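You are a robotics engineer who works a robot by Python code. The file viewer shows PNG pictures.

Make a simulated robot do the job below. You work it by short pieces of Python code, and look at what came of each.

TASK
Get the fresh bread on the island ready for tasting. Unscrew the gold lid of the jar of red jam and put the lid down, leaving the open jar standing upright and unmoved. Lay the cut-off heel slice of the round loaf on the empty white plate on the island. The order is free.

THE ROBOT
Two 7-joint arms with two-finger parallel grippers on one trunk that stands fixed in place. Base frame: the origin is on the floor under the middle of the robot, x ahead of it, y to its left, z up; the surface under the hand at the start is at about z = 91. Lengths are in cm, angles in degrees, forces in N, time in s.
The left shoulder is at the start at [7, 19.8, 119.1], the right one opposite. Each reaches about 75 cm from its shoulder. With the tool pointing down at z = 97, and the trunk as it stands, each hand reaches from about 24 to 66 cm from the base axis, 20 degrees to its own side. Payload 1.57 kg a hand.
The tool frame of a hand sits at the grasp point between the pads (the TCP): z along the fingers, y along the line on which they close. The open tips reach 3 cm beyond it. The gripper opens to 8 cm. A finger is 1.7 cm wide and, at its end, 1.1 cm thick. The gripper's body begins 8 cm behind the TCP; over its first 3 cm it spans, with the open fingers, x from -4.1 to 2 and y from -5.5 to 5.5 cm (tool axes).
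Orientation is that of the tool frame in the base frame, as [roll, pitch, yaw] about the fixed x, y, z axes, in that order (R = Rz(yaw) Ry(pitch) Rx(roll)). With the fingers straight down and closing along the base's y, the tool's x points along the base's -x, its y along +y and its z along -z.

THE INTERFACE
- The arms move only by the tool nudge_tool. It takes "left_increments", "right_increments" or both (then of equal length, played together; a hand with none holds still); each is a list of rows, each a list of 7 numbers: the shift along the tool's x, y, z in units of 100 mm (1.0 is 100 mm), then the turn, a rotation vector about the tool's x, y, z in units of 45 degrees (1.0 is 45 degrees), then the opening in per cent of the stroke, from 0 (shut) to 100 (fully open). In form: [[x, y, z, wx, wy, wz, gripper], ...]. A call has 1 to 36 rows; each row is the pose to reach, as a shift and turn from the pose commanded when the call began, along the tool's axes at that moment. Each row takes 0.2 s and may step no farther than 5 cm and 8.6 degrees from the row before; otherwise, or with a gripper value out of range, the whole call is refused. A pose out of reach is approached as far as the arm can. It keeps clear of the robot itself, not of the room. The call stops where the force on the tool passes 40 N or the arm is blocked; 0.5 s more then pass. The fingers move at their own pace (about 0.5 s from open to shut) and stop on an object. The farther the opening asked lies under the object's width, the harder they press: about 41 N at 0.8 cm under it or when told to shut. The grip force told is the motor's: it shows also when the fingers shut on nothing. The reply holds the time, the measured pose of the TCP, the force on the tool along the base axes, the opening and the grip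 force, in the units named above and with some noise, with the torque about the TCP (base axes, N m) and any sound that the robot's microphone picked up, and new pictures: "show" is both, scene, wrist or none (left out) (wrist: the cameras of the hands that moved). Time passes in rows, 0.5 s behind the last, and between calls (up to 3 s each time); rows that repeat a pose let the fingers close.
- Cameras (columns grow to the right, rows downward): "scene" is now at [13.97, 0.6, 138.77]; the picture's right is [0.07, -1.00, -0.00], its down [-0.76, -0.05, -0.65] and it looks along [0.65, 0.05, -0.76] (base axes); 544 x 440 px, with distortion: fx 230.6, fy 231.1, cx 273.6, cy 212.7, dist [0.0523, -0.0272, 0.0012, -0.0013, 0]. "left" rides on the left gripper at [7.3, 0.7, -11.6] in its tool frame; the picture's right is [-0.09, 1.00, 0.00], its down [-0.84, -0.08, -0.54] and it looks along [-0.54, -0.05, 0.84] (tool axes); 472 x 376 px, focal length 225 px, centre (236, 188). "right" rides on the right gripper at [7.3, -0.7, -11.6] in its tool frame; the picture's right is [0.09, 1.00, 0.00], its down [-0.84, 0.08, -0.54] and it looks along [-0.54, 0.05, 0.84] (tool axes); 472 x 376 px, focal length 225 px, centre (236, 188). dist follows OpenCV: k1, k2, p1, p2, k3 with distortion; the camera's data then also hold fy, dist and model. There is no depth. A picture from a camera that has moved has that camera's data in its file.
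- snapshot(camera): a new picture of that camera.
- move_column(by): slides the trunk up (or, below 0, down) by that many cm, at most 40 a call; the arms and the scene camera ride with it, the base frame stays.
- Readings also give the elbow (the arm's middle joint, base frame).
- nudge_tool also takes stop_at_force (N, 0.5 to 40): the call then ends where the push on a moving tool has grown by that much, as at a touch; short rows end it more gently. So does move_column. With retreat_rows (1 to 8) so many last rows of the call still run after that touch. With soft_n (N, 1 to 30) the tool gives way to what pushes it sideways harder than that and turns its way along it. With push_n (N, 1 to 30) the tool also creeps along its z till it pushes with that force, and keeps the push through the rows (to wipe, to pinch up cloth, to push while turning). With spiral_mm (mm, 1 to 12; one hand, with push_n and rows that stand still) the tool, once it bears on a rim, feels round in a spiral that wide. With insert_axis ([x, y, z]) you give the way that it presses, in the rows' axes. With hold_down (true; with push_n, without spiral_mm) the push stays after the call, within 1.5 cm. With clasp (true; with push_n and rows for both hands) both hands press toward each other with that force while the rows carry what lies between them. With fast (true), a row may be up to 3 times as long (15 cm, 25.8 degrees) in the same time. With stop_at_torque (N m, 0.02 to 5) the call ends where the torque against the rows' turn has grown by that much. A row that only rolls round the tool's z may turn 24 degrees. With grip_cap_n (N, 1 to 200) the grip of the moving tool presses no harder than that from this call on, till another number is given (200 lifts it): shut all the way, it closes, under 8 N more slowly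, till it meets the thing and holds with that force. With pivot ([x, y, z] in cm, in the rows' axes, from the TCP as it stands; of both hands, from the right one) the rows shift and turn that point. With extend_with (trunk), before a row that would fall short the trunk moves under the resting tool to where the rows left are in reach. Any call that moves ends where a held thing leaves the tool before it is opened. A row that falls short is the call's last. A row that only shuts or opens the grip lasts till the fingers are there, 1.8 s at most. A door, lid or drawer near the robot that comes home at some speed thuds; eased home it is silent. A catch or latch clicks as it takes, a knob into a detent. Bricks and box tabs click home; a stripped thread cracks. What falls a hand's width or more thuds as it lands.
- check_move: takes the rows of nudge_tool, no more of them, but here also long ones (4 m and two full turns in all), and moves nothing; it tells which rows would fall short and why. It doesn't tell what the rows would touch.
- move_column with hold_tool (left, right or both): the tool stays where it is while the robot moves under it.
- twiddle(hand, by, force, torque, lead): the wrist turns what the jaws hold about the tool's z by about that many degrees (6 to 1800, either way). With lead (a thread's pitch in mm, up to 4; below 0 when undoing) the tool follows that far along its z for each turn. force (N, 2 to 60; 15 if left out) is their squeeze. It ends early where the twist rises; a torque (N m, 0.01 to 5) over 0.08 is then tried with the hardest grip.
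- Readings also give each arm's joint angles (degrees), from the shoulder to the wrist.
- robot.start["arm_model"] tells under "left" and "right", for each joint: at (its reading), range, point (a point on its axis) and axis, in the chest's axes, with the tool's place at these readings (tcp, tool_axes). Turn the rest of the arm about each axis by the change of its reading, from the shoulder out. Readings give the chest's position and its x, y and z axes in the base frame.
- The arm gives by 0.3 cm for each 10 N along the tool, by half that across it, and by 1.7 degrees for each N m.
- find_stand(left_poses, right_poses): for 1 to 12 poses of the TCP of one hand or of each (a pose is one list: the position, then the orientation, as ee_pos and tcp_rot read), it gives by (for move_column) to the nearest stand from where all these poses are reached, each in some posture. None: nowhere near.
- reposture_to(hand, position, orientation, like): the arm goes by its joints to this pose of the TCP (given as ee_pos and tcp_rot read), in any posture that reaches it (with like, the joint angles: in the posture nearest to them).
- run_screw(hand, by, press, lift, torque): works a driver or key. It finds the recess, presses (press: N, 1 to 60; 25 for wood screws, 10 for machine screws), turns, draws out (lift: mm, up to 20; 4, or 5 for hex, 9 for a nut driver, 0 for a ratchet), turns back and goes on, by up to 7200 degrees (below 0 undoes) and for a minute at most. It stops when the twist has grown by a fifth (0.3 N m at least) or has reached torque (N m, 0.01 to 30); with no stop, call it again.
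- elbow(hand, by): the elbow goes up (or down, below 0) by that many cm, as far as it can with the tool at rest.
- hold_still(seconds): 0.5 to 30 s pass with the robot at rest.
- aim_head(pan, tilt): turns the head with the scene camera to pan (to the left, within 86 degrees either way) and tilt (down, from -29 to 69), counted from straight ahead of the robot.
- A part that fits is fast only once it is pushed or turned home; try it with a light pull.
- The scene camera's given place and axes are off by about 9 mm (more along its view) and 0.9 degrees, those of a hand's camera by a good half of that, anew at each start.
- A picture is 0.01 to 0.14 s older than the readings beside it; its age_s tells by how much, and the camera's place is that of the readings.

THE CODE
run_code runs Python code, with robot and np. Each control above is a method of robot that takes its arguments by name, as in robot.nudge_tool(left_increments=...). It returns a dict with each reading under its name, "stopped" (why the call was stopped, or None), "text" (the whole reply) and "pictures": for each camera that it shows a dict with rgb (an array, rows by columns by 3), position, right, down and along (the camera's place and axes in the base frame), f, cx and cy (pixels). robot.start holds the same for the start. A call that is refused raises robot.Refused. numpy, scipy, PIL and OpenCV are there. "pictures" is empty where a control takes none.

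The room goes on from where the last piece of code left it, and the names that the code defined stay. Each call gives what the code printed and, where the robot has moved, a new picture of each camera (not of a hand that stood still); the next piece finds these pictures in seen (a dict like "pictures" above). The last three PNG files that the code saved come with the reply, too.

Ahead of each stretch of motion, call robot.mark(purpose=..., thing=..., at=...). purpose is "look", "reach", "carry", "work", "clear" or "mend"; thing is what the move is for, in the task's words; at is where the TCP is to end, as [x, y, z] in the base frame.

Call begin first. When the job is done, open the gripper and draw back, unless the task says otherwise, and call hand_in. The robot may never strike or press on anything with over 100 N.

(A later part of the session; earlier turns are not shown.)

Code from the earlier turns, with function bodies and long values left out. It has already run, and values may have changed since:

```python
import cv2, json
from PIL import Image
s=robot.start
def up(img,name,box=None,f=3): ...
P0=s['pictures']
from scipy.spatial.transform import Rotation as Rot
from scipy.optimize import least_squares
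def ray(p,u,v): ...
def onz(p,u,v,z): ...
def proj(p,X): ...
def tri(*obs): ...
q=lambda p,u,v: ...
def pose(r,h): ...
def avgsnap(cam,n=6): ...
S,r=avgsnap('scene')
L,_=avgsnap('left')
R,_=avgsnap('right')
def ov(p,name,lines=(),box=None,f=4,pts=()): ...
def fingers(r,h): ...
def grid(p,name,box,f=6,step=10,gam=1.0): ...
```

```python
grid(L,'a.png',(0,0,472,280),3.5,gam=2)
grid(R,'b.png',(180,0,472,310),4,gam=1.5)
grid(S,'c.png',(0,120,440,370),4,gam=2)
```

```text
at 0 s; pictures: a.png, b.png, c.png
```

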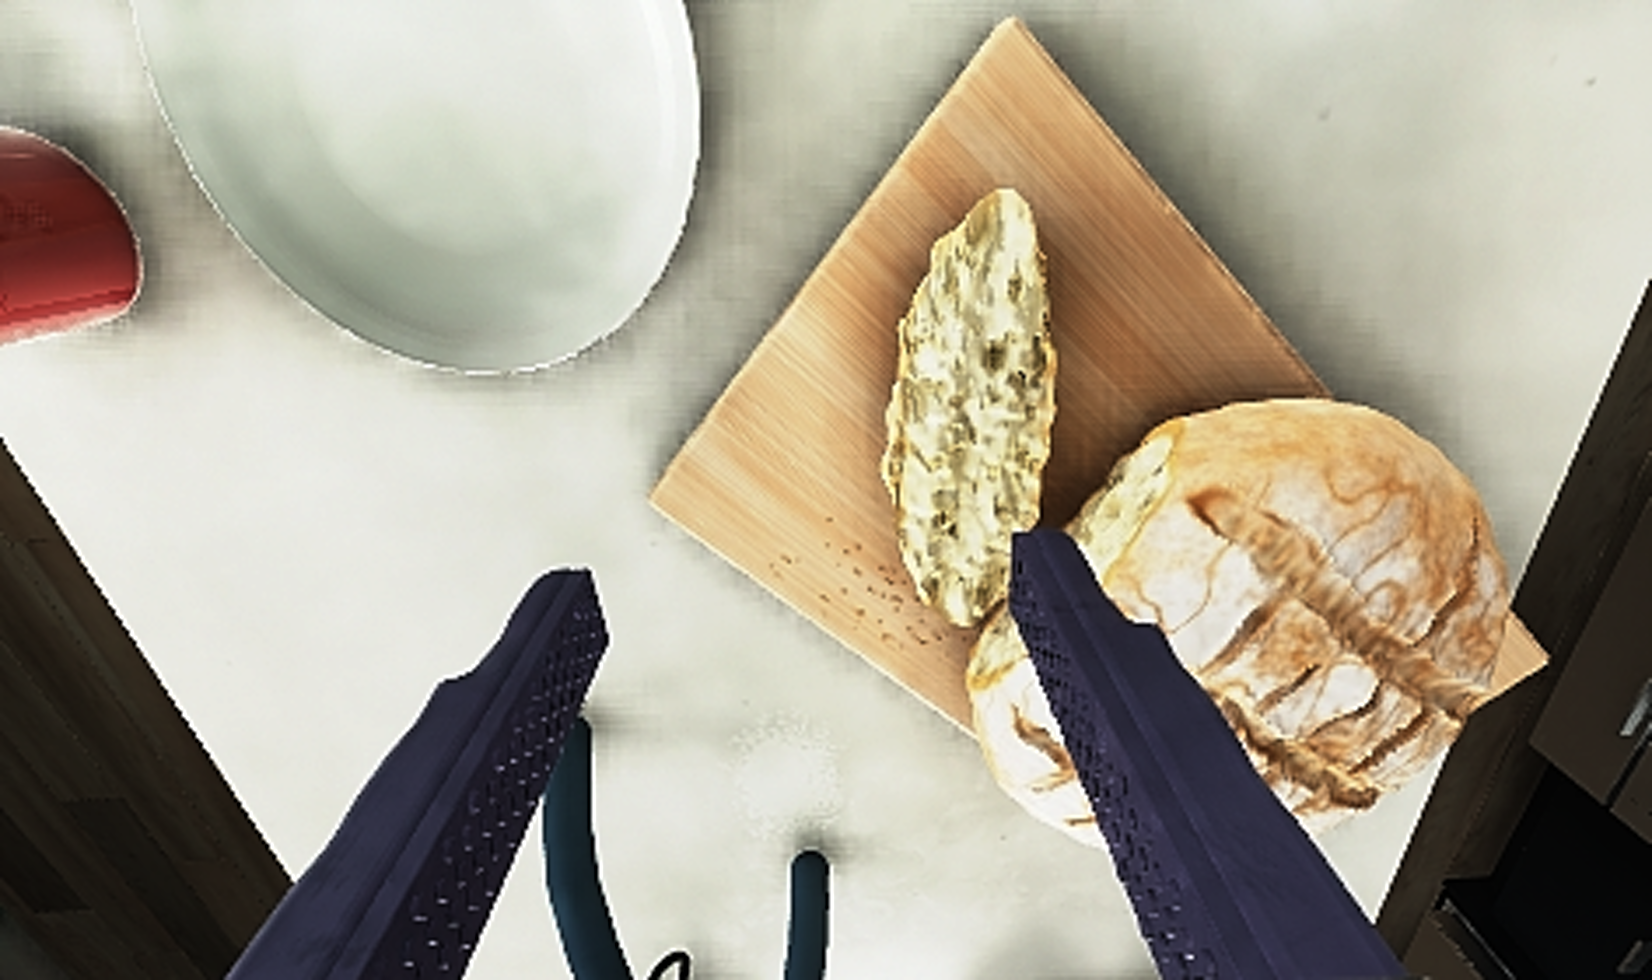

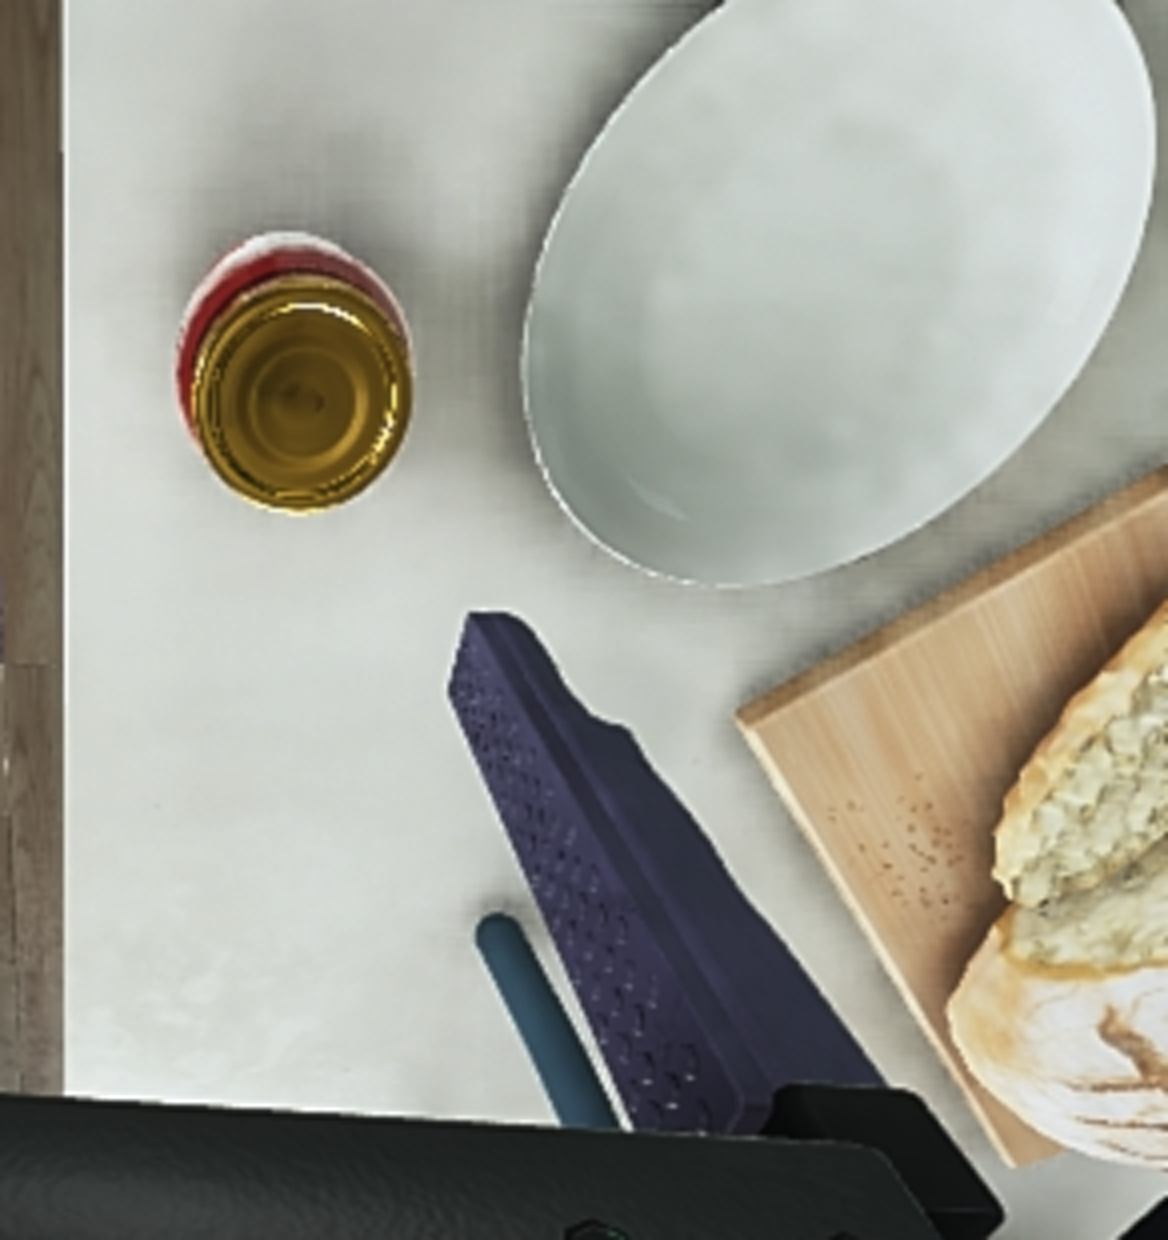

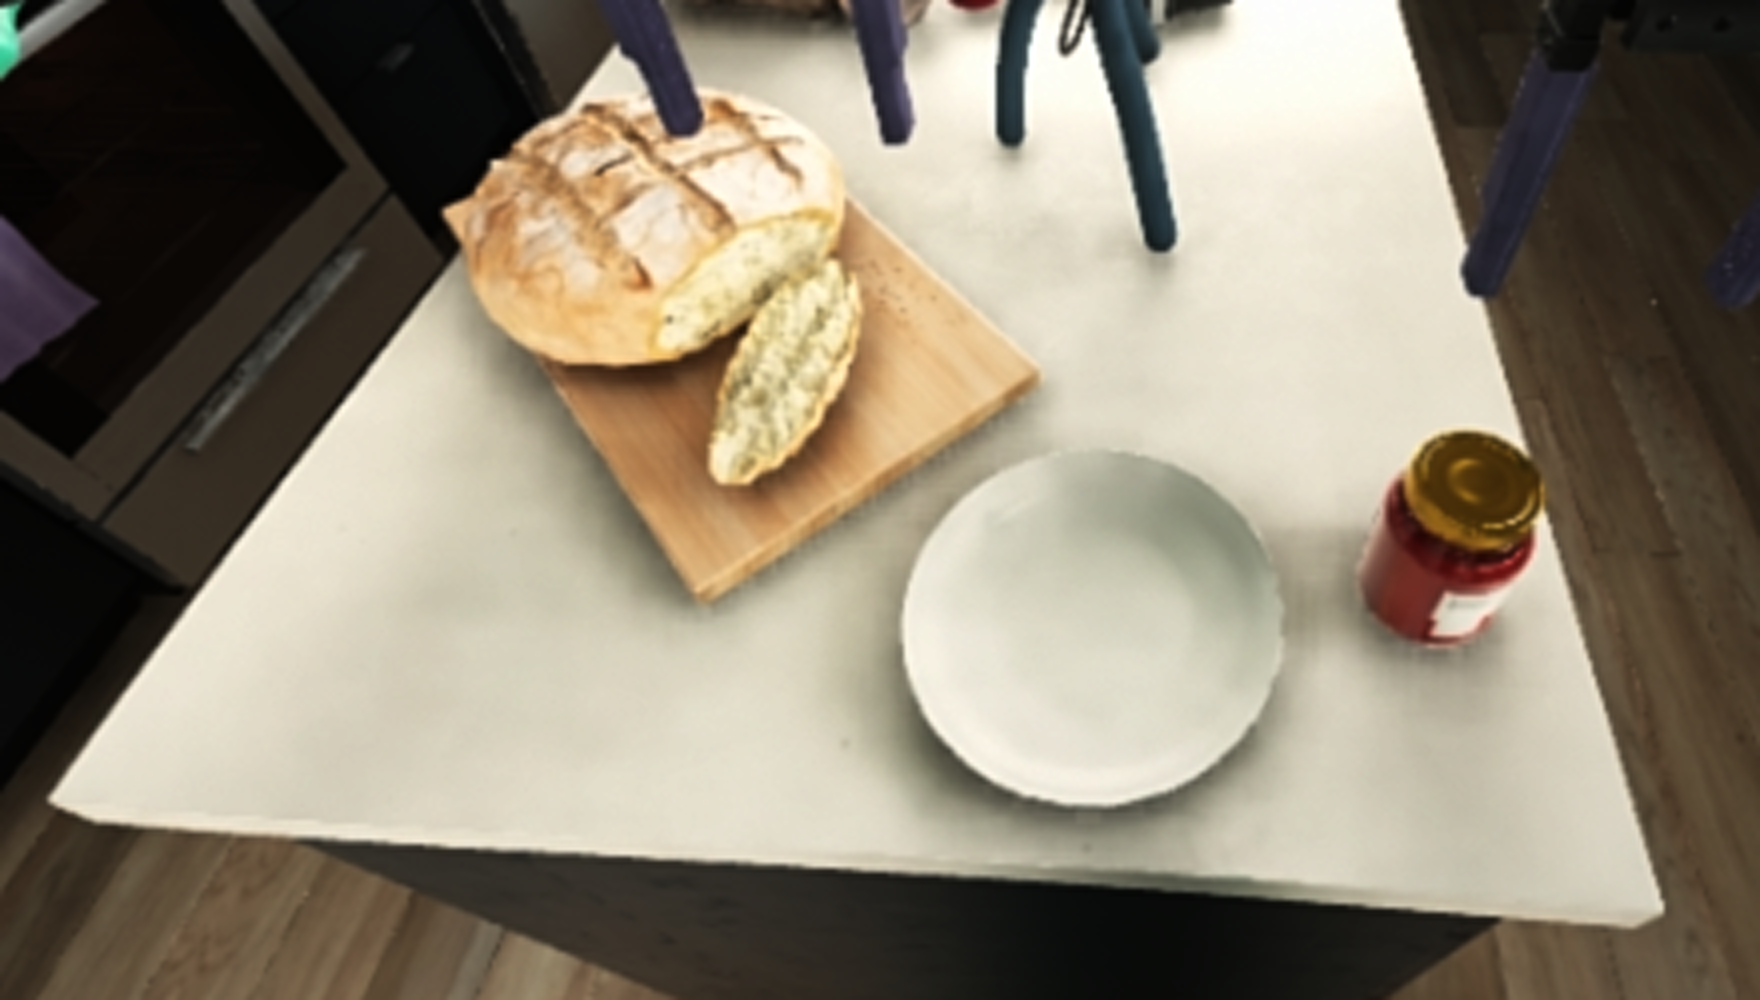

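```python
def cor(p,e):
    M=np.stack([p['right'],p['down'],p['along']],1)
    M2=M@Rot.from_rotvec(np.radians(e[3:6])).as_matrix()
    o=dict(p);o['position']=np.array(p['position'])+M@e[:3];o['right'],o['down'],o['along']=M2.T
    return o
def px(f,x0,y0): return lambda *l:np.array([[(u+.5)/f-.5+x0,(v+.5)/f-.5+y0] for u,v in l])
g=px(3.5,0,130);gs=px(4,100,50);ws=px(4,0,120);wl=px(3.5,0,0);wr=px(4,180,0);ls=px(10,320,210);lr=px(10,205,40)
plate=dict(S=ws((1100,449),(902,625),(1283,625),(1090,806),(958,500),(965,765),(1230,752)),
 L=wl((133,10),(200,188),(340,326),(490,374),(620,325),(700,120),(686,10)),
 R=wr((720,3),(580,165),(522,370),(580,528),(730,587),(940,515),(1100,315),(1156,140),(1122,5)))
lid=dict(S=ls((460,177),(332,275),(655,318),(520,428),(590,215),(400,385)),R=lr((500,880),(778,590),(237,610),(510,310),(700,790),(310,800),(710,400),(320,400)))
names=dict(eS=[0]*6,eL=[0]*6,eR=[0]*6,scr=[2,1.9,3.5,-9],tip=[.8,4.1,3],pb=[.85,-7],bf=[2,4.2,-8],isl=[91,-23,51,25,0],A=[53,7],B=[37,24],C=[62,48],zb=[92.5],s1=[38,45],s2=[38,35],pl=[38,2,94,10],lid=[39,-15,103,3],f1=[66,0,92],f2=[79,12,92])
idx={};x0=[]
for k,v in names.items(): idx[k]=slice(len(x0),len(x0)+len(v));x0+=v
x0=np.array(x0,float)
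TL=pose(s,'left');TR=pose(s,'right')
def res(x,verbose=False):
    v={k:x[i] for k,i in idx.items()};out={}
    c=dict(S=cor(S,v['eS']),L=cor(L,v['eL']),R=cor(R,v['eR']))
    out['pri']=np.r_[v['eS']/[.5,.5,.8,.55,.55,.55],v['eL']/[.3,.3,.45,.33,.33,.33],v['eR']/[.3,.3,.45,.33,.33,.33],(v['tip']-[.8,4.1,3])/[.1,.15,.1],(v['isl'][0]-91)/.5,(v['pb'][0]-.85)/.15,(v['bf'][2]+8)/.3,(v['bf'][0]-2)/.3]
    xs,y1,y2,zs=v['scr'];a,w,zt=v['tip']
    scr=np.array([[xs,-y2,zs],[xs,-y1,zs],[xs,y1,zs],[xs,y2,zs]])
    G=np.r_[scr,[[a,-w,zt],[-a,-w,zt],[a,w,zt],[-a,w,zt],[v['pb'][0],-w,v['pb'][1]],[v['pb'][0],w,v['pb'][1]],v['bf']*[1,-1,1],v['bf']]]
    W=lambda T,P:T[0]+np.array(P)@T[1].T
    sg=np.array([.7]*8+[1.2]*2+[2]*2)[:,None]
    out['gL']=(proj(c['L'],W(TL,G))-g((165,818),(413,811),(1048,784),(1325,773),(589,116),(608,184),(1013,80),(1010,155),(312,610),(1256,553),(178,675),(1350,615)))/sg
    out['gR']=(proj(c['R'],W(TR,G))-g((321,605),(575,618),(1160,650),(1390,661),(627,43),(631,118),(1040,81),(1023,152),(391,456),(1277,512),(297,484),(1402,549)))/sg
    G2=np.r_[scr,[[a,-w-.4,zt],[a,w+.4,zt]]];sg=np.array([.7]*4+[1]*2)[:,None]
    out['sL']=(proj(c['S'],W(TL,G2))-gs((379,125),(332,124),(216,121),(168,120),(497,422),(285,415)))/sg
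    out['sR']=(proj(c['S'],W(TR,G2))-gs((1523,306),(1464,306),(1322,304),(1266,303),(1335,588),(1082,576)))/sg
    zb=v['zb'][0];zt_=v['isl'][0]
    Pw=np.array([[*v['A'],zb],[*v['B'],zb],[*v['C'],zb],[*v['s1'],zt_],[*v['s2'],zt_],v['f1'],v['f2']])
    sg=np.array([.7]*5+[1.2]*2)[:,None]
    out['wS']=(proj(c['S'],Pw)-ws((1039,368),(700,588),(443,210),(342,527),(512,532),(1160,236),(1011,133)))/sg
    out['wL']=(proj(c['L'],Pw)-wl((650,499),(1013,16),(1549,660),(1591,80),(1325,115),(570,735),(810,869)))/sg
    out['wR']=(proj(c['R'],Pw[[0,5]])-wr((747,727),(498,934)))/.8
    th=np.radians(v['isl'][4]);n=np.array([-np.sin(th),np.cos(th),0]);m=np.array([np.cos(th),np.sin(th),0])
    def edge(cam,uv,n,d):
        o=[]
        for u in uv:
            X=onz(c[cam],*u,zt_);o.append((X@n-d)/(np.linalg.norm(X-c[cam]['position'])/230*.8))
        return o
    out['e']=np.r_[edge('S',ws((1663,908),(1400,15),(1525,440)),n,v['isl'][1]),edge('S',gs((933,48)),n,v['isl'][1]),edge('L',wl((0,437),(290,882)),n,v['isl'][1]),edge('R',wr((62,50),(64,1080)),n,v['isl'][1]),
       edge('S',ws((48,799),(455,257),(612,48)),n,v['isl'][2]),edge('L',wl((1650,283),(1378,918)),n,v['isl'][2]),edge('S',ws((48,799),(1663,908)),m,v['isl'][3])]
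    for nm,ob,sd in(('pl',plate,.15),('lid',lid,.1)):
        out[nm]=np.array([(np.linalg.norm(onz(c[k],*u,v[nm][2])[:2]-v[nm][:2])-v[nm][3])/sd for k in ob for u in ob[k]])
    if verbose:
        for k in out: print(k,np.ravel(out[k]))
    return np.concatenate([np.ravel(o) for o in out.values()])
sol=least_squares(res,x0,loss='soft_l1');res(sol.x,True)
sd=np.sqrt(np.diag(np.linalg.inv(sol.jac.T@sol.jac)))
V={k:sol.x[i] for k,i in idx.items()}
for k,i in idx.items(): print(k,sol.x[i],'+-',sd[i])
```

```text
pri [-0.04  0.27  0.86  0.3  -0.69  1.46  1.72 -1.63  1.43  0.44  0.68 -0.35
 -0.4   1.19  0.31 -0.05  0.41 -0.57  0.12  0.23 -0.24  0.01 -0.05 -0.25
 -0.42]
gL [-0.32  1.7   0.1   0.03  0.21 -0.49 -0.2  -1.01  0.31 -0.06  0.61  0.88
  0.44  0.05  0.42 -0.4   0.21 -0.1  -0.74  0.8  -0.65  0.2   0.06 -0.16]
gR [-0.09  0.12  0.28  0.27  0.27 -0.26 -0.28  0.14 -0.09  0.31 -0.36 -0.07
  0.34 -0.02 -0.27 -0.33 -0.35 -0.22  0.46 -0.36 -0.03 -0.14 -1.06  0.01]
sL [ 0.23 -0.48 -0.1  -0.46  0.03 -0.21  0.24 -0.18 -0.69  0.4  -0.41  0.48]
sR [-0.26  0.44 -0.07  0.03  0.27  0.01 -0.3   0.12 -1.57 -0.41  0.09  0.51]
wS [-0.16  0.11 -1.07  0.95 -0.37  0.09  0.61  0.2   0.69 -0.19  0.05 -0.08
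  0.08 -0.13]
wL [-0.38  0.35 -0.38  0.43 -0.2   0.08  0.3   0.03  0.32 -0.15  0.05 -0.29
  0.05 -0.09]
wR [ 0.39 -0.08 -0.03  0.15]
e [ 0.39  0.51 -0.14 -0.02  0.12 -0.66  0.   -0.18 -0.1  -0.3   0.06 -0.04
  0.38 -0.08  0.06]
pl [-0.55 -0.05 -0.34 -0.09  0.5   0.76  0.28 -0.41  0.77  0.04  0.35  0.03
 -0.32 -0.32 -0.06 -0.27 -0.17  0.07  0.06  0.44 -2.38  0.16  0.34]
lid [-0.87  0.41 -0.59 -0.88  0.83  0.14 -0.13 -0.08  0.16  0.37  0.14  0.06
 -0.08  0.26]
eS [-0.02  0.13  0.69  0.16 -0.38  0.8 ] +- [0.13 0.13 0.14 0.17 0.16 0.11]
eL [ 0.51 -0.49  0.64  0.15  0.23 -0.12] +- [0.03 0.07 0.14 0.16 0.13 0.14]
eR [-0.12  0.36  0.14 -0.02  0.14 -0.19] +- [0.02 0.07 0.14 0.17 0.12 0.13]
scr [ 2.    1.86  3.39 -9.01] +- [0.08 0.02 0.03 0.13]
tip [0.81 4.13 2.98] +- [0.02 0.04 0.1 ]
pb [ 0.84 -6.99] +- [0.05 0.12]
bf [ 1.87  4.08 -8.07] +- [0.14 0.1  0.14]
isl [ 91.   -23.09  52.63  25.02   0.03] +- [0.22 0.19 0.3  0.18 0.18]
A [53.38  7.64] +- [0.15 0.11]
B [36.66 24.34] +- [0.12 0.12]
C [66.78 54.51] +- [0.27 0.33]
zb [92.55] +- [0.24]
s1 [40.38 47.02] +- [0.15 0.24]
s2 [40.61 37.06] +- [0.13 0.18]
pl [36.9   2.95 92.98 10.02] +- [0.1  0.06 0.18 0.04]
lid [ 39.91 -15.04 101.65   2.89] +- [0.09 0.05 0.19 0.03]
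f1 [67.24 -0.04 92.18] +- [0.32 0.16 0.36]
f2 [79.81 12.77 92.07] +- [1.43 0.26 1.22]
at 0 s; pictures: none, as the robot has not moved
```

```python
E=dict(scene=V['eS'],left=V['eL'],right=V['eR'])
Sc,Lc,Rc=cor(S,E['scene']),cor(L,E['left']),cor(R,E['right'])
def circ(x,y,z,r,n=60):
    t=np.linspace(0,2*np.pi,n);return np.stack([x+r*np.cos(t),y+r*np.sin(t),z+0*t],1)
J=V['lid'][:2]
ls_=[circ(*J,101.65,2.95),circ(*J,100.2,2.95),circ(*J,98.5,3.55),circ(*J,91.3,3.55)]
ov(Sc,'a.png',ls_,(320,210,410,300),10);ov(Rc,'b.png',ls_,(205,40,305,140),10);ov(Lc,'c.png',ls_,(0,10,100,120),8)
print('heel near',tri((Sc,*ws((728,482))[0]),(Lc,*wl((1005,190))[0])))
print('heel far',tri((Sc,*ws((835,259))[0]),(Lc,*wl((965,626))[0]),(Rc,*wr((1025,905))[0])))
for u in wl((1005,190),(935,245),(900,325),(882,460),(897,560),(925,603),(965,626),(1038,520),(1052,450),(1057,360),(1045,260)): print(onz(Lc,*u,95))
print('loaf')
for u in wl((1066,525),(1110,470),(1160,422),(1280,398),(985,625),(970,680)): print(onz(Lc,*u,94),onz(Lc,*u,98))
print(tri((Sc,*ws((645,285))[0]),(Lc,*wl((1188,497))[0])))
```

```text
heel near (array([41.91, 23.69, 95.14]), [0.09, 0.09])
heel far (array([59.98, 22.26, 95.47]), [0.17, 0.11, 0.07])
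[41.87 23.79 95.  ]
[43.44 21.21 95.  ]
[46.16 19.78 95.  ]
[51.59 18.78 95.  ]
[56.44 19.24 95.  ]
[58.84 20.5  95.  ]
[60.31 22.44 95.  ]
[55.01 25.72 95.  ]
[51.8  26.14 95.  ]
[48.06 26.1  95.  ]
[44.32 25.39 95.  ]
loaf
[55.82 27.29 94.  ] [54.01 26.14 98.  ]
[53.3  29.08 94.  ] [51.79 27.72 98.  ]
[51.31 31.03 94.  ] [50.02 29.45 98.  ]
[50.72 36.05 94.  ] [49.5  33.88 98.  ]
[60.94 23.6  94.  ] [58.55 22.87 98.  ]
[64.26 22.87 94.  ] [61.48 22.23 98.  ]
(array([52.33, 30.27, 99.96]), [0.15, 0.15])
at 0 s; pictures: a.png, b.png, c.png
```

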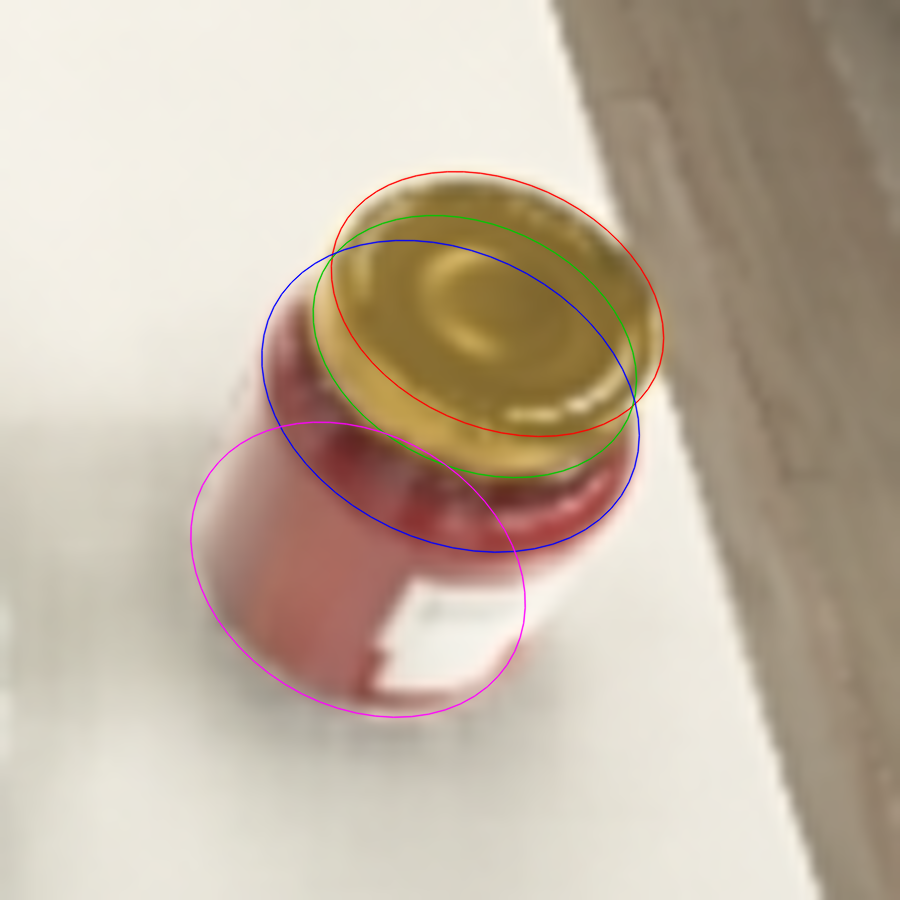

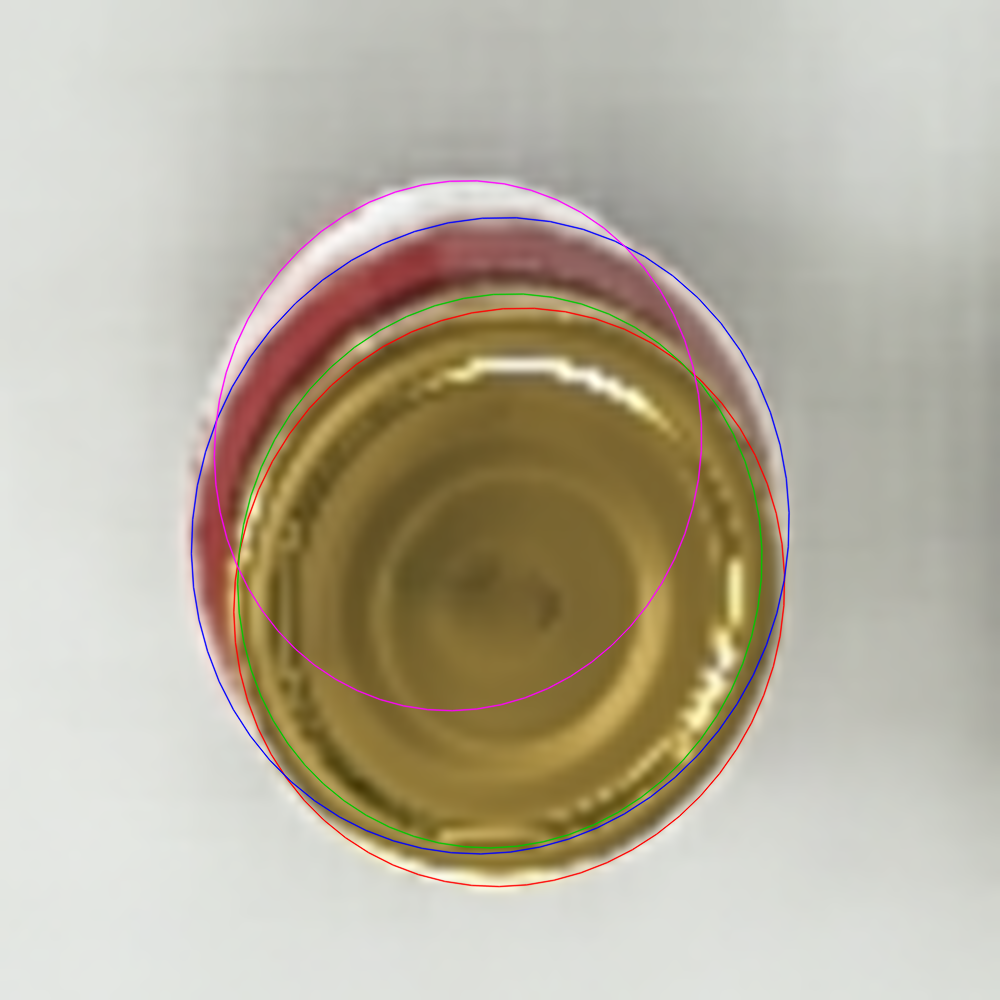

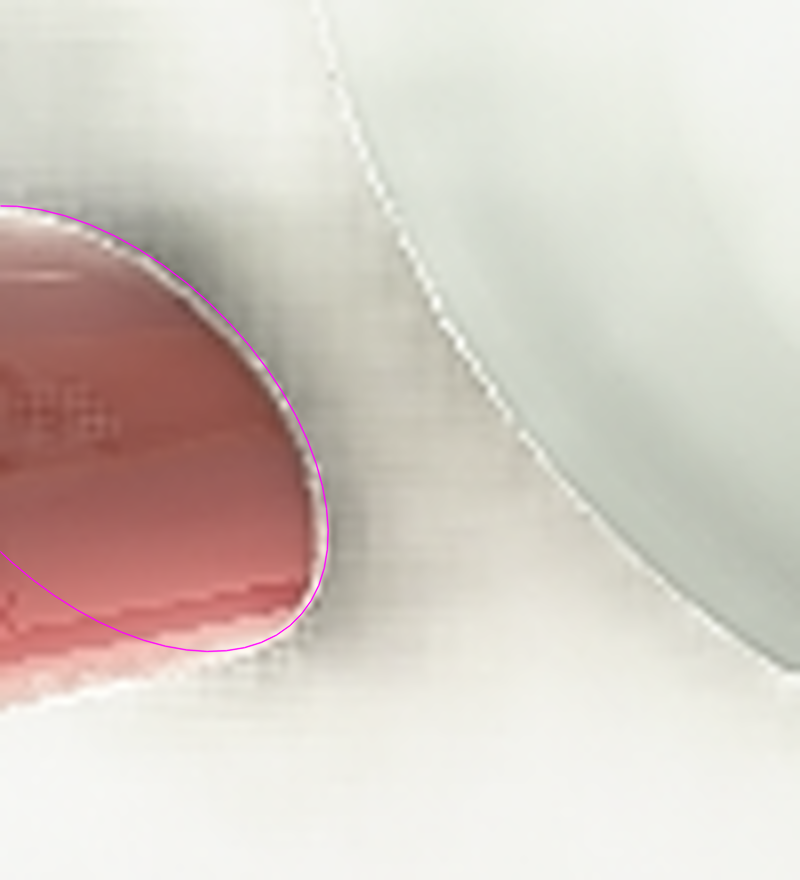

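```python
from scipy.spatial.transform import Slerp
from scipy.interpolate import PchipInterpolator
DOWN=np.diag([-1.,1,-1])
def Rz(a): return Rot.from_euler('z',a,degrees=True).as_matrix()
def down(a): return Rz(a)@DOWN
def side(az,tilt):
    a,t=np.radians([az,tilt]);z=np.array([np.cos(a)*np.cos(t),np.sin(a)*np.cos(t),-np.sin(t)])
    x=np.array([np.cos(a)*np.sin(t),np.sin(a)*np.sin(t),np.cos(t)]);return np.stack([x,np.cross(z,x),z],1)
CMD={h:pose(s,h) for h in('left','right')}
def torows(h,poses,start=None):
    p0,M0=start or CMD[h];rows=[];prev=np.zeros(3)
    for p,M,gp in poses:
        rv=Rot.from_matrix(M0.T@M).as_rotvec();n=np.linalg.norm(rv)
        if n>1e-6:
            c=[rv*(1+k*2*np.pi/n) for k in(-1,0,1)];rv=min(c,key=lambda v:np.linalg.norm(v-prev))
        prev=rv
        rows.append([*map(float,M0.T@(np.array(p)-p0)/10),*map(float,np.degrees(rv)/45),float(gp)])
    return rows
def bez(P,t):
    P=[np.array(p,float) for p in P]
    while len(P)>1: P=[a+(b-a)*t for a,b in zip(P,P[1:])]
    return P[0]
def ease(n,a=.2):
    t=np.arange(1,n+1)/n;v=1/(1-a)
    return np.where(t<a,v*t*t/(2*a),np.where(t>1-a,1-v*(1-t)**2/(2*a),v*(t-a/2)))
def path(h,ctrl,M1,n,gp,start=None):
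    p0,M0=start or CMD[h];sl=Slerp([0,1],Rot.from_matrix([M0,M1]))
    return [(bez([p0]+list(ctrl),t),sl(min(t,1)).as_matrix(),gp) for t in ease(n)]
AM=s['arm_model']
def fk(h,qd,r=s):
    m=AM[h];T=np.eye(4);pts=[]
    for i in range(7):
        pts.append((T@np.r_[m['point'][i],1])[:3])
        Rm=Rot.from_rotvec(np.array(m['axis'][i])*np.radians(qd[i]-m['at'][i])).as_matrix();A=np.eye(4);A[:3,:3]=Rm;A[:3,3]=m['point'][i]-Rm@m['point'][i];T=T@A
    C=np.array(r['chest axes']).T;c=np.array(r['chest position'])
    return c+C@(T@np.r_[m['tcp'],1])[:3],C@T[:3,:3]@np.array(m['tool_axes']).T,c+np.array(pts)@C.T
def ik(h,p,M,q0):
    rg=np.array(AM[h]['range'])
    def f(qd):
        a,B,_=fk(h,qd);return np.r_[a-p,Rot.from_matrix(M.T@B).as_rotvec()*30,(qd-q0)*.003]
    o=least_squares(f,np.clip(q0,rg[:,0]+.1,rg[:,1]-.1),bounds=(rg[:,0],rg[:,1]));return o.x,np.linalg.norm(o.fun[:6])
J=np.array([39.9,-15.05])
for az in (45,60,75):
    M=side(az,12);G=np.r_[J,95.3];pre=G-M[:,2]*10
    ps=path('right',[[pre[0]+2,pre[1]-3,114],pre],M,24,100)
    qd=np.array(s['right_joint angles'])
    for p,Mm,_ in ps+[(G,M,0)]:
        qd,e=ik('right',p,Mm,qd)
    print(az,qd,e,fk('right',qd)[2][[3,5]])
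    print(robot.check_move(right_increments=torows('right',ps+[(G,M,100)]))['text'])
qd=np.array(s['left_joint angles'])
for p,a in(([49.5,22.7,106],-4),([49.5,22.7,96],-4),([45,15,104],-10),([36,3,96],-20),([38,-5,108],-20),([*J,103],-20)):
    qd,e=ik('left',np.array(p),down(a),qd);print(p,qd,e,fk('left',qd)[2][3])
print(robot.check_move(left_increments=torows('left',[(p,down(a),100) for p,a in(([49.5,22.7,106],-4),([49.5,22.7,96],-4),([45,15,104],-10),([36,3,96],-20),([38,-5,108],-120),([*J,108],-240),([*J,103],-240))]))['text'])
```

```text
45 [  99.11  102.4  -147.    137.28   42.36   15.25 -172.  ] 3.052218971048021 [[  3.49 -44.63 116.16]
 [ 25.98 -32.16 101.53]]
right hand would fall short: row 25 (row 25: joint 3, 7 at its end (1 is at the shoulder); short by 4.9 cm and 0.0 degrees; another posture of the arm reaches the last pose; with extend_with the robot looks for a place from which the rows are in reach)
60 [  70.02   89.57 -120.19  125.35   30.86   28.61 -160.85] 0.002886570656972258 [[  8.91 -44.87 116.88]
 [ 29.63 -32.84  99.67]]
every row is in reach
75 [  53.58   82.29  -99.06  107.67    4.34   45.76 -136.13] 0.0007188156666269958 [[ 11.59 -44.29 115.12]
 [ 34.59 -34.89  99.67]]
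every row is in reach
[49.5, 22.7, 106] [  94.89   51.7   -81.52   98.86   94.98 -101.67   43.9 ] 0.0007966984811641494 [ 24.5   37.68 120.99]
[49.5, 22.7, 96] [ 84.88  53.26 -87.54 101.18  86.68 -88.98  43.88] 0.0005152903025856773 [ 24.07  38.13 117.67]
[45, 15, 104] [ 93.21  49.14 -82.22 113.39  96.03 -98.51  54.84] 0.0005991123016181023 [ 25.34  36.87 120.49]
[36, 3, 96] [ 84.8   35.17 -89.91 127.97  84.86 -90.32  72.79] 0.0009951265207013298 [ 28.9   31.89 117.09]
[38, -5, 108] [  97.09   14.41  -77.44  106.69  100.89 -101.59   74.15] 0.0014591564328948316 [ 31.57  23.36 122.75]
[np.float64(39.9), np.float64(-15.05), 103] [ 94.43  -8.71 -84.71  80.43  93.56 -95.26  69.51] 0.0019113357272251034 [ 31.15  13.25 121.21]
left hand would fall short: row 6, 7 (row 6: the arm would meet the other arm; short by 6.2 cm and 74.0 degrees; the last pose is in reach with the trunk moved by 15.0 cm; with extend_with the robot looks for a place from which the rows are in reach)
at 0 s; pictures: scene
```

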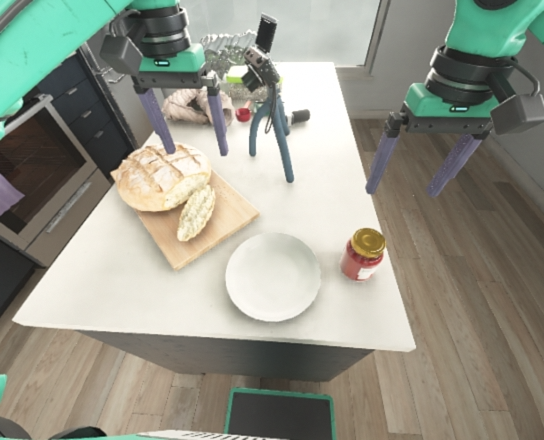

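```python
def go(left=None,right=None,**kw):
    global last
    a={}
    if left is not None:a['left_increments']=torows('left',left)
    if right is not None:a['right_increments']=torows('right',right)
    r=robot.nudge_tool(**a,**kw);last=r
    for h,ps in(('left',left),('right',right)):
        if ps is not None:
            CMD[h]=pose(r,h) if r['stopped'] else (np.array(ps[-1][0],float),ps[-1][1])
    print(r['text']);return r
H=np.array([49.6,22.6,96.2]);MH=down(-5)
robot.mark(purpose='reach',thing='heel slice of the round loaf',at=H.tolist())
r=go(left=path('left',[[49.6,22.6,110],[49.6,22.6,101.5]],MH,9,100),show='both')
```

```text
t: 2.8
left_ee_pos: [49.44, 22.69, 101.75]
left_tcp_rot: [179.9, 0.1, 175.2]
left_wrist_force: [-0.1, -1.1, 0.4]
left_torque: [0.0, 0.01, 0.0]
left_gripper_width: 8.0
left_grip_force: 0.0
left_joint angles: [95.1, 53.8, -89.4, 102.5, 93.7, -93.8, 44.0]
left_elbow: [23.77, 38.56, 120.81]
right_ee_pos: [41.78, -16.83, 115.37]
right_tcp_rot: [180.0, -0.1, -180.0]
right_wrist_force: [0.2, 0.1, 0.5]
right_torque: [-0.01, 0.02, -0.05]
right_gripper_width: 7.99
right_grip_force: 0.1
right_joint angles: [102.7, 48.2, -74.2, 88.7, -81.3, 115.2, -136.3]
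right_elbow: [24.96, -36.87, 124.16]
left joints allow a turn about the tool's z of: [210.0, -130.0]
trunk travel left (down, up): [-76.4, 17.6]
chest position: [0.5, -0.01, 119.14]
chest axes: [[1.0, 0.0, -0.0029], [0.0, 1.0, -0.0001], [0.0029, 0.0001, 1.0]]
head pan, tilt: [4.1, 49.4]
at 3 s; pictures: scene, left
```

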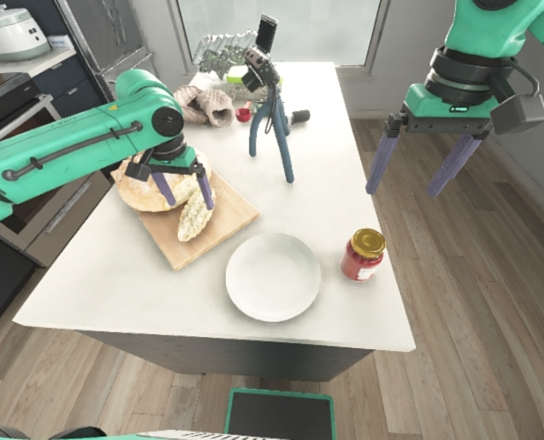

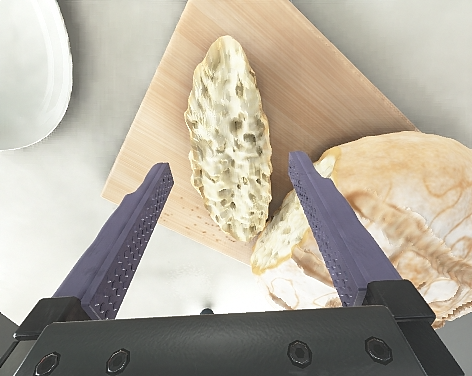

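```python
L1=cor(avgsnap('left',4)[0],E['left'])
t,M=pose(r,'left')
def foot(t,M,z,w=4.0):
    out=[]
    for sg in(-1,1):
        P=t+np.array([[.85,sg*w,3],[-.85,sg*w,3],[-.85,sg*(w+1.2),3],[.85,sg*(w+1.2),3],[.85,sg*w,3]])@M.T;P[:,2]=z;out.append(P)
    return out
ov(L1,'a.png',foot(t,M,95.2)+foot(t,M,93),(130,20,370,290),4)
def topview(p,z,xr,yr,sc=30):
    xs=np.arange(xr[1],xr[0],-1/sc);ys=np.arange(yr[1],yr[0],-1/sc);X,Y=np.meshgrid(xs,ys,indexing='ij')
    uv=proj(p,np.stack([X.ravel(),Y.ravel(),np.full(X.size,z)],1)).astype(np.float32).reshape(*X.shape,2)
    return cv2.remap(p['rgb'],uv[...,0],uv[...,1],cv2.INTER_CUBIC)
Image.fromarray(np.hstack([topview(p,95.2,(40,62),(16,30)) for p in(Lc,L1,Sc)])).save('b.png')
for cx,cy in((44,23.3),(47,21.3),(47,24.5),(50,20.6),(50,22.6),(50,24.7),(54,21),(57,22)):
    sc_=[]
    zs=np.arange(92,98,.1)
    for z in zs:
        a,b=[topview(p,z,(cx-1.3,cx+1.3),(cy-1.2,cy+1.2),12).astype(float).mean(2).ravel() for p in(Lc,L1)];sc_.append(np.corrcoef(a,b)[0,1])
    print(cx,cy,round(zs[np.argmax(sc_)],1),round(max(sc_),2))
print(onz(L1,100.5,196,92.55),V['A'])
```

```text
44 23.3 95.0 0.79
47 21.3 95.2 0.7
47 24.5 95.0 0.85
50 20.6 95.2 0.75
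50 22.6 95.2 0.76
50 24.7 95.1 0.81
54 21 95.2 0.74
57 22 95.0 0.75
[53.41  7.77 92.55] [53.38  7.64]
at 3 s; pictures: a.png, b.png
```

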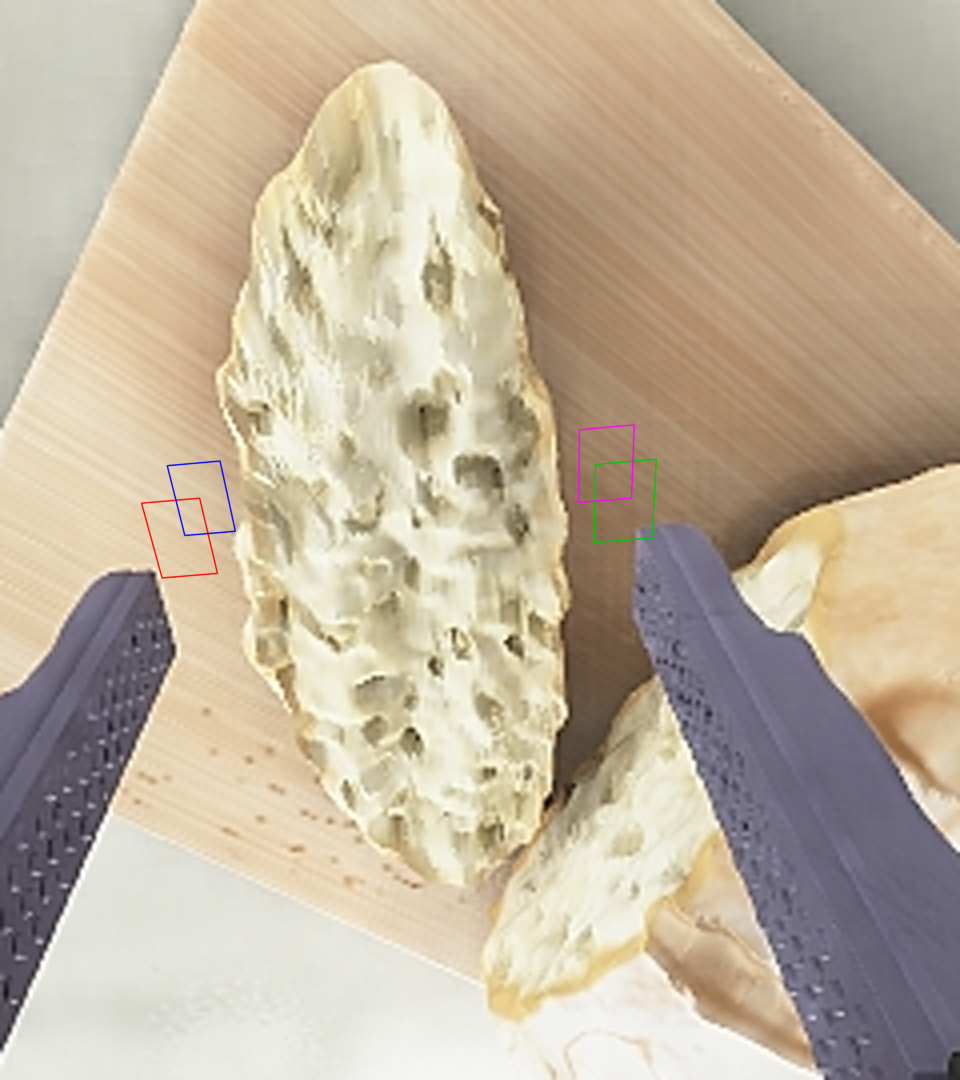

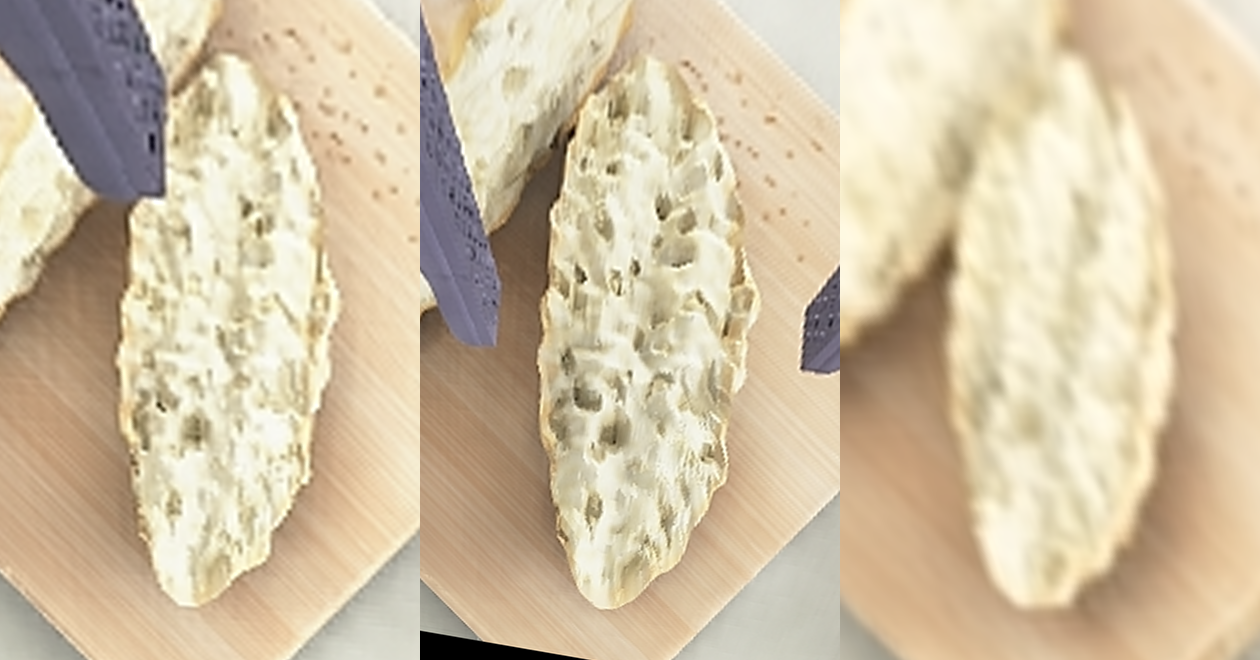

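```python
H=np.array([50.2,22.55,96.2])
r=go(left=path('left',[[50.2,22.55,99.5],H],MH,5,100),stop_at_force=6)
if not r['stopped']:
    r=go(left=[(H,MH,0)],grip_cap_n=12,show='both')
```

```text
t: 5.3
left_ee_pos: [50.07, 22.59, 96.37]
left_tcp_rot: [179.9, 0.0, 175.2]
left_wrist_force: [-1.1, -0.2, -0.3]
left_torque: [0.0, 0.01, -0.01]
left_gripper_width: 8.0
left_grip_force: 0.0
left_joint angles: [92.2, 52.8, -95.0, 100.9, 90.4, -86.5, 43.3]
left_elbow: [24.25, 38.31, 119.28]
right_ee_pos: [41.78, -16.83, 115.37]
right_tcp_rot: [180.0, -0.1, -180.0]
right_wrist_force: [0.5, -0.4, -1.8]
right_torque: [-0.02, 0.02, 0.0]
right_gripper_width: 7.99
right_grip_force: 0.0
right_joint angles: [103.1, 47.9, -74.1, 88.2, -81.2, 115.6, -136.4]
right_elbow: [25.21, -36.89, 123.87]
left joints allow a turn about the tool's z of: [210.0, -130.0]
trunk travel left (down, up): [-76.4, 17.6]
chest position: [0.36, 0.01, 118.8]
chest axes: [[1.0, 0.0, -0.0029], [0.0, 1.0, -0.0001], [0.0029, 0.0001, 1.0]]
head pan, tilt: [4.1, 49.4]
t: 10.8
left_ee_pos: [50.11, 22.58, 96.4]
left_tcp_rot: [179.9, 0.0, 174.8]
left_wrist_force: [0.2, 1.0, 0.8]
left_mean force: [0.11, 0.1, 0.82]
left_torque: [-0.02, -0.02, 0.0]
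left_gripper_width: 1.68
left_grip_force: 7.3
left_joint angles: [91.9, 52.7, -94.6, 100.8, 90.2, -86.6, 42.9]
left_elbow: [24.27, 38.09, 119.18]
right_ee_pos: [41.76, -16.84, 115.37]
right_tcp_rot: [180.0, -0.1, -180.0]
right_wrist_force: [0.3, 0.0, -0.5]
right_mean force: [0.07, 0.02, 0.0]
right_torque: [-0.03, 0.0, -0.05]
right_gripper_width: 7.99
right_grip_force: 0.1
right_joint angles: [103.1, 47.9, -74.1, 88.2, -81.2, 115.6, -136.4]
right_elbow: [25.21, -36.89, 123.87]
left joints allow a turn about the tool's z of: [210.0, -130.0]
trunk travel left (down, up): [-76.4, 17.6]
chest position: [0.33, 0.01, 118.8]
chest axes: [[1.0, 0.0, -0.0027], [0.0, 1.0, -0.0001], [0.0027, 0.0001, 1.0]]
head pan, tilt: [4.1, 49.4]
at 11 s; pictures: scene, left
```

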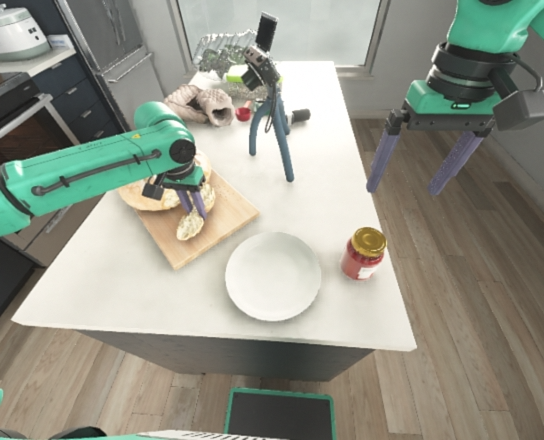

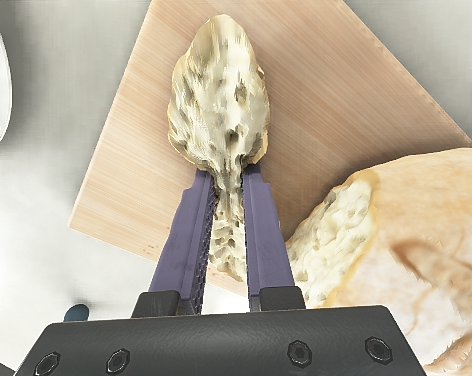

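```python
robot.mark(purpose='mend',thing='heel slice of the round loaf',at=H.tolist())
r=go(left=[(H,MH,g_) for g_ in (32,44,55,64,64,64)],show='both')
L2=cor(avgsnap('left',4)[0],E['left']);up(L2['rgb'],'a.png',(120,0,360,320),3.5)
```

```text
t: 12.7
left_ee_pos: [50.11, 22.57, 96.35]
left_tcp_rot: [179.9, -0.2, 174.8]
left_wrist_force: [-0.6, -0.7, 0.2]
left_mean force: [-0.1, 0.25, 0.45]
left_torque: [-0.01, -0.02, 0.04]
left_gripper_width: 5.15
left_grip_force: 0.1
left_joint angles: [91.8, 52.6, -94.6, 100.6, 90.4, -86.8, 42.8]
left_elbow: [24.22, 38.1, 119.11]
right_ee_pos: [41.78, -16.84, 115.37]
right_tcp_rot: [180.0, -0.1, -180.0]
right_wrist_force: [0.5, -0.3, -0.5]
right_mean force: [-0.06, 0.07, -0.05]
right_torque: [0.06, -0.01, -0.01]
right_gripper_width: 7.99
right_grip_force: 0.1
right_joint angles: [103.1, 47.9, -74.1, 88.2, -81.2, 115.6, -136.4]
right_elbow: [25.21, -36.89, 123.87]
left joints allow a turn about the tool's z of: [210.0, -130.0]
trunk travel left (down, up): [-76.4, 17.6]
chest position: [0.36, 0.01, 118.8]
chest axes: [[1.0, 0.0, -0.0029], [0.0, 1.0, -0.0001], [0.0029, 0.0001, 1.0]]
head pan, tilt: [4.1, 49.4]
at 13 s; pictures: scene, left, a.png
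```

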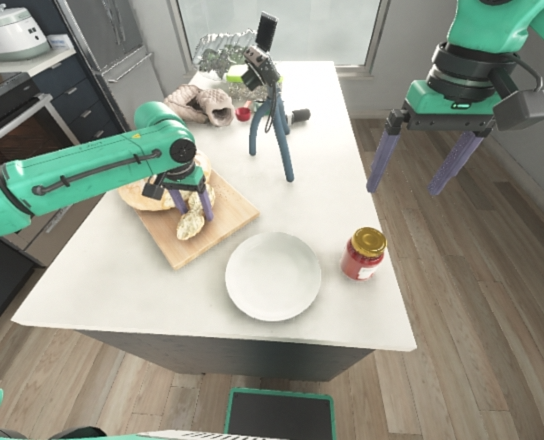

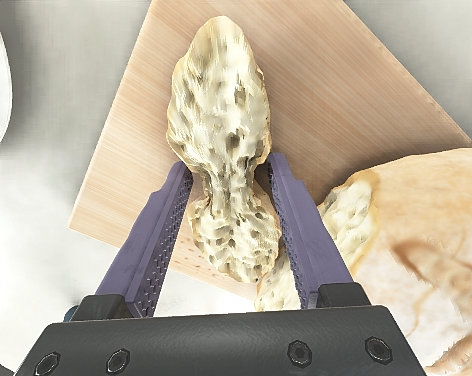

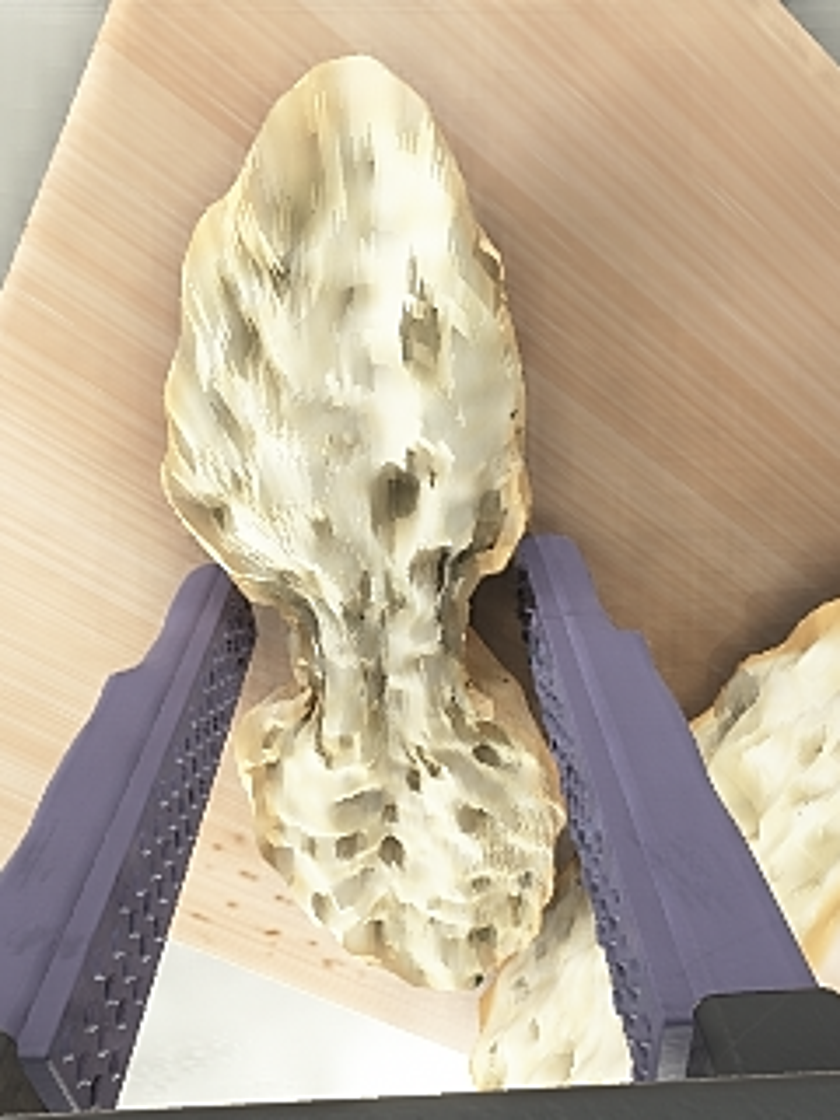

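```python
r=robot.hold_still(seconds=5);print(r['t'],r['left_gripper_width'],r['left_grip_force'],r['left_mean force'])
L3=cor(avgsnap('left',4)[0],E['left']);up(L3['rgb'],'a.png',(120,0,360,320),3.5)
Image.fromarray(np.hstack([topview(p,95.2,(40,62),(16,30)) for p in(L1,L2,L3)])).save('b.png')
```

```text
17.6 5.15 0.1 [0.01, -0.13, -0.08]
at 18 s; pictures: scene, a.png, b.png
```

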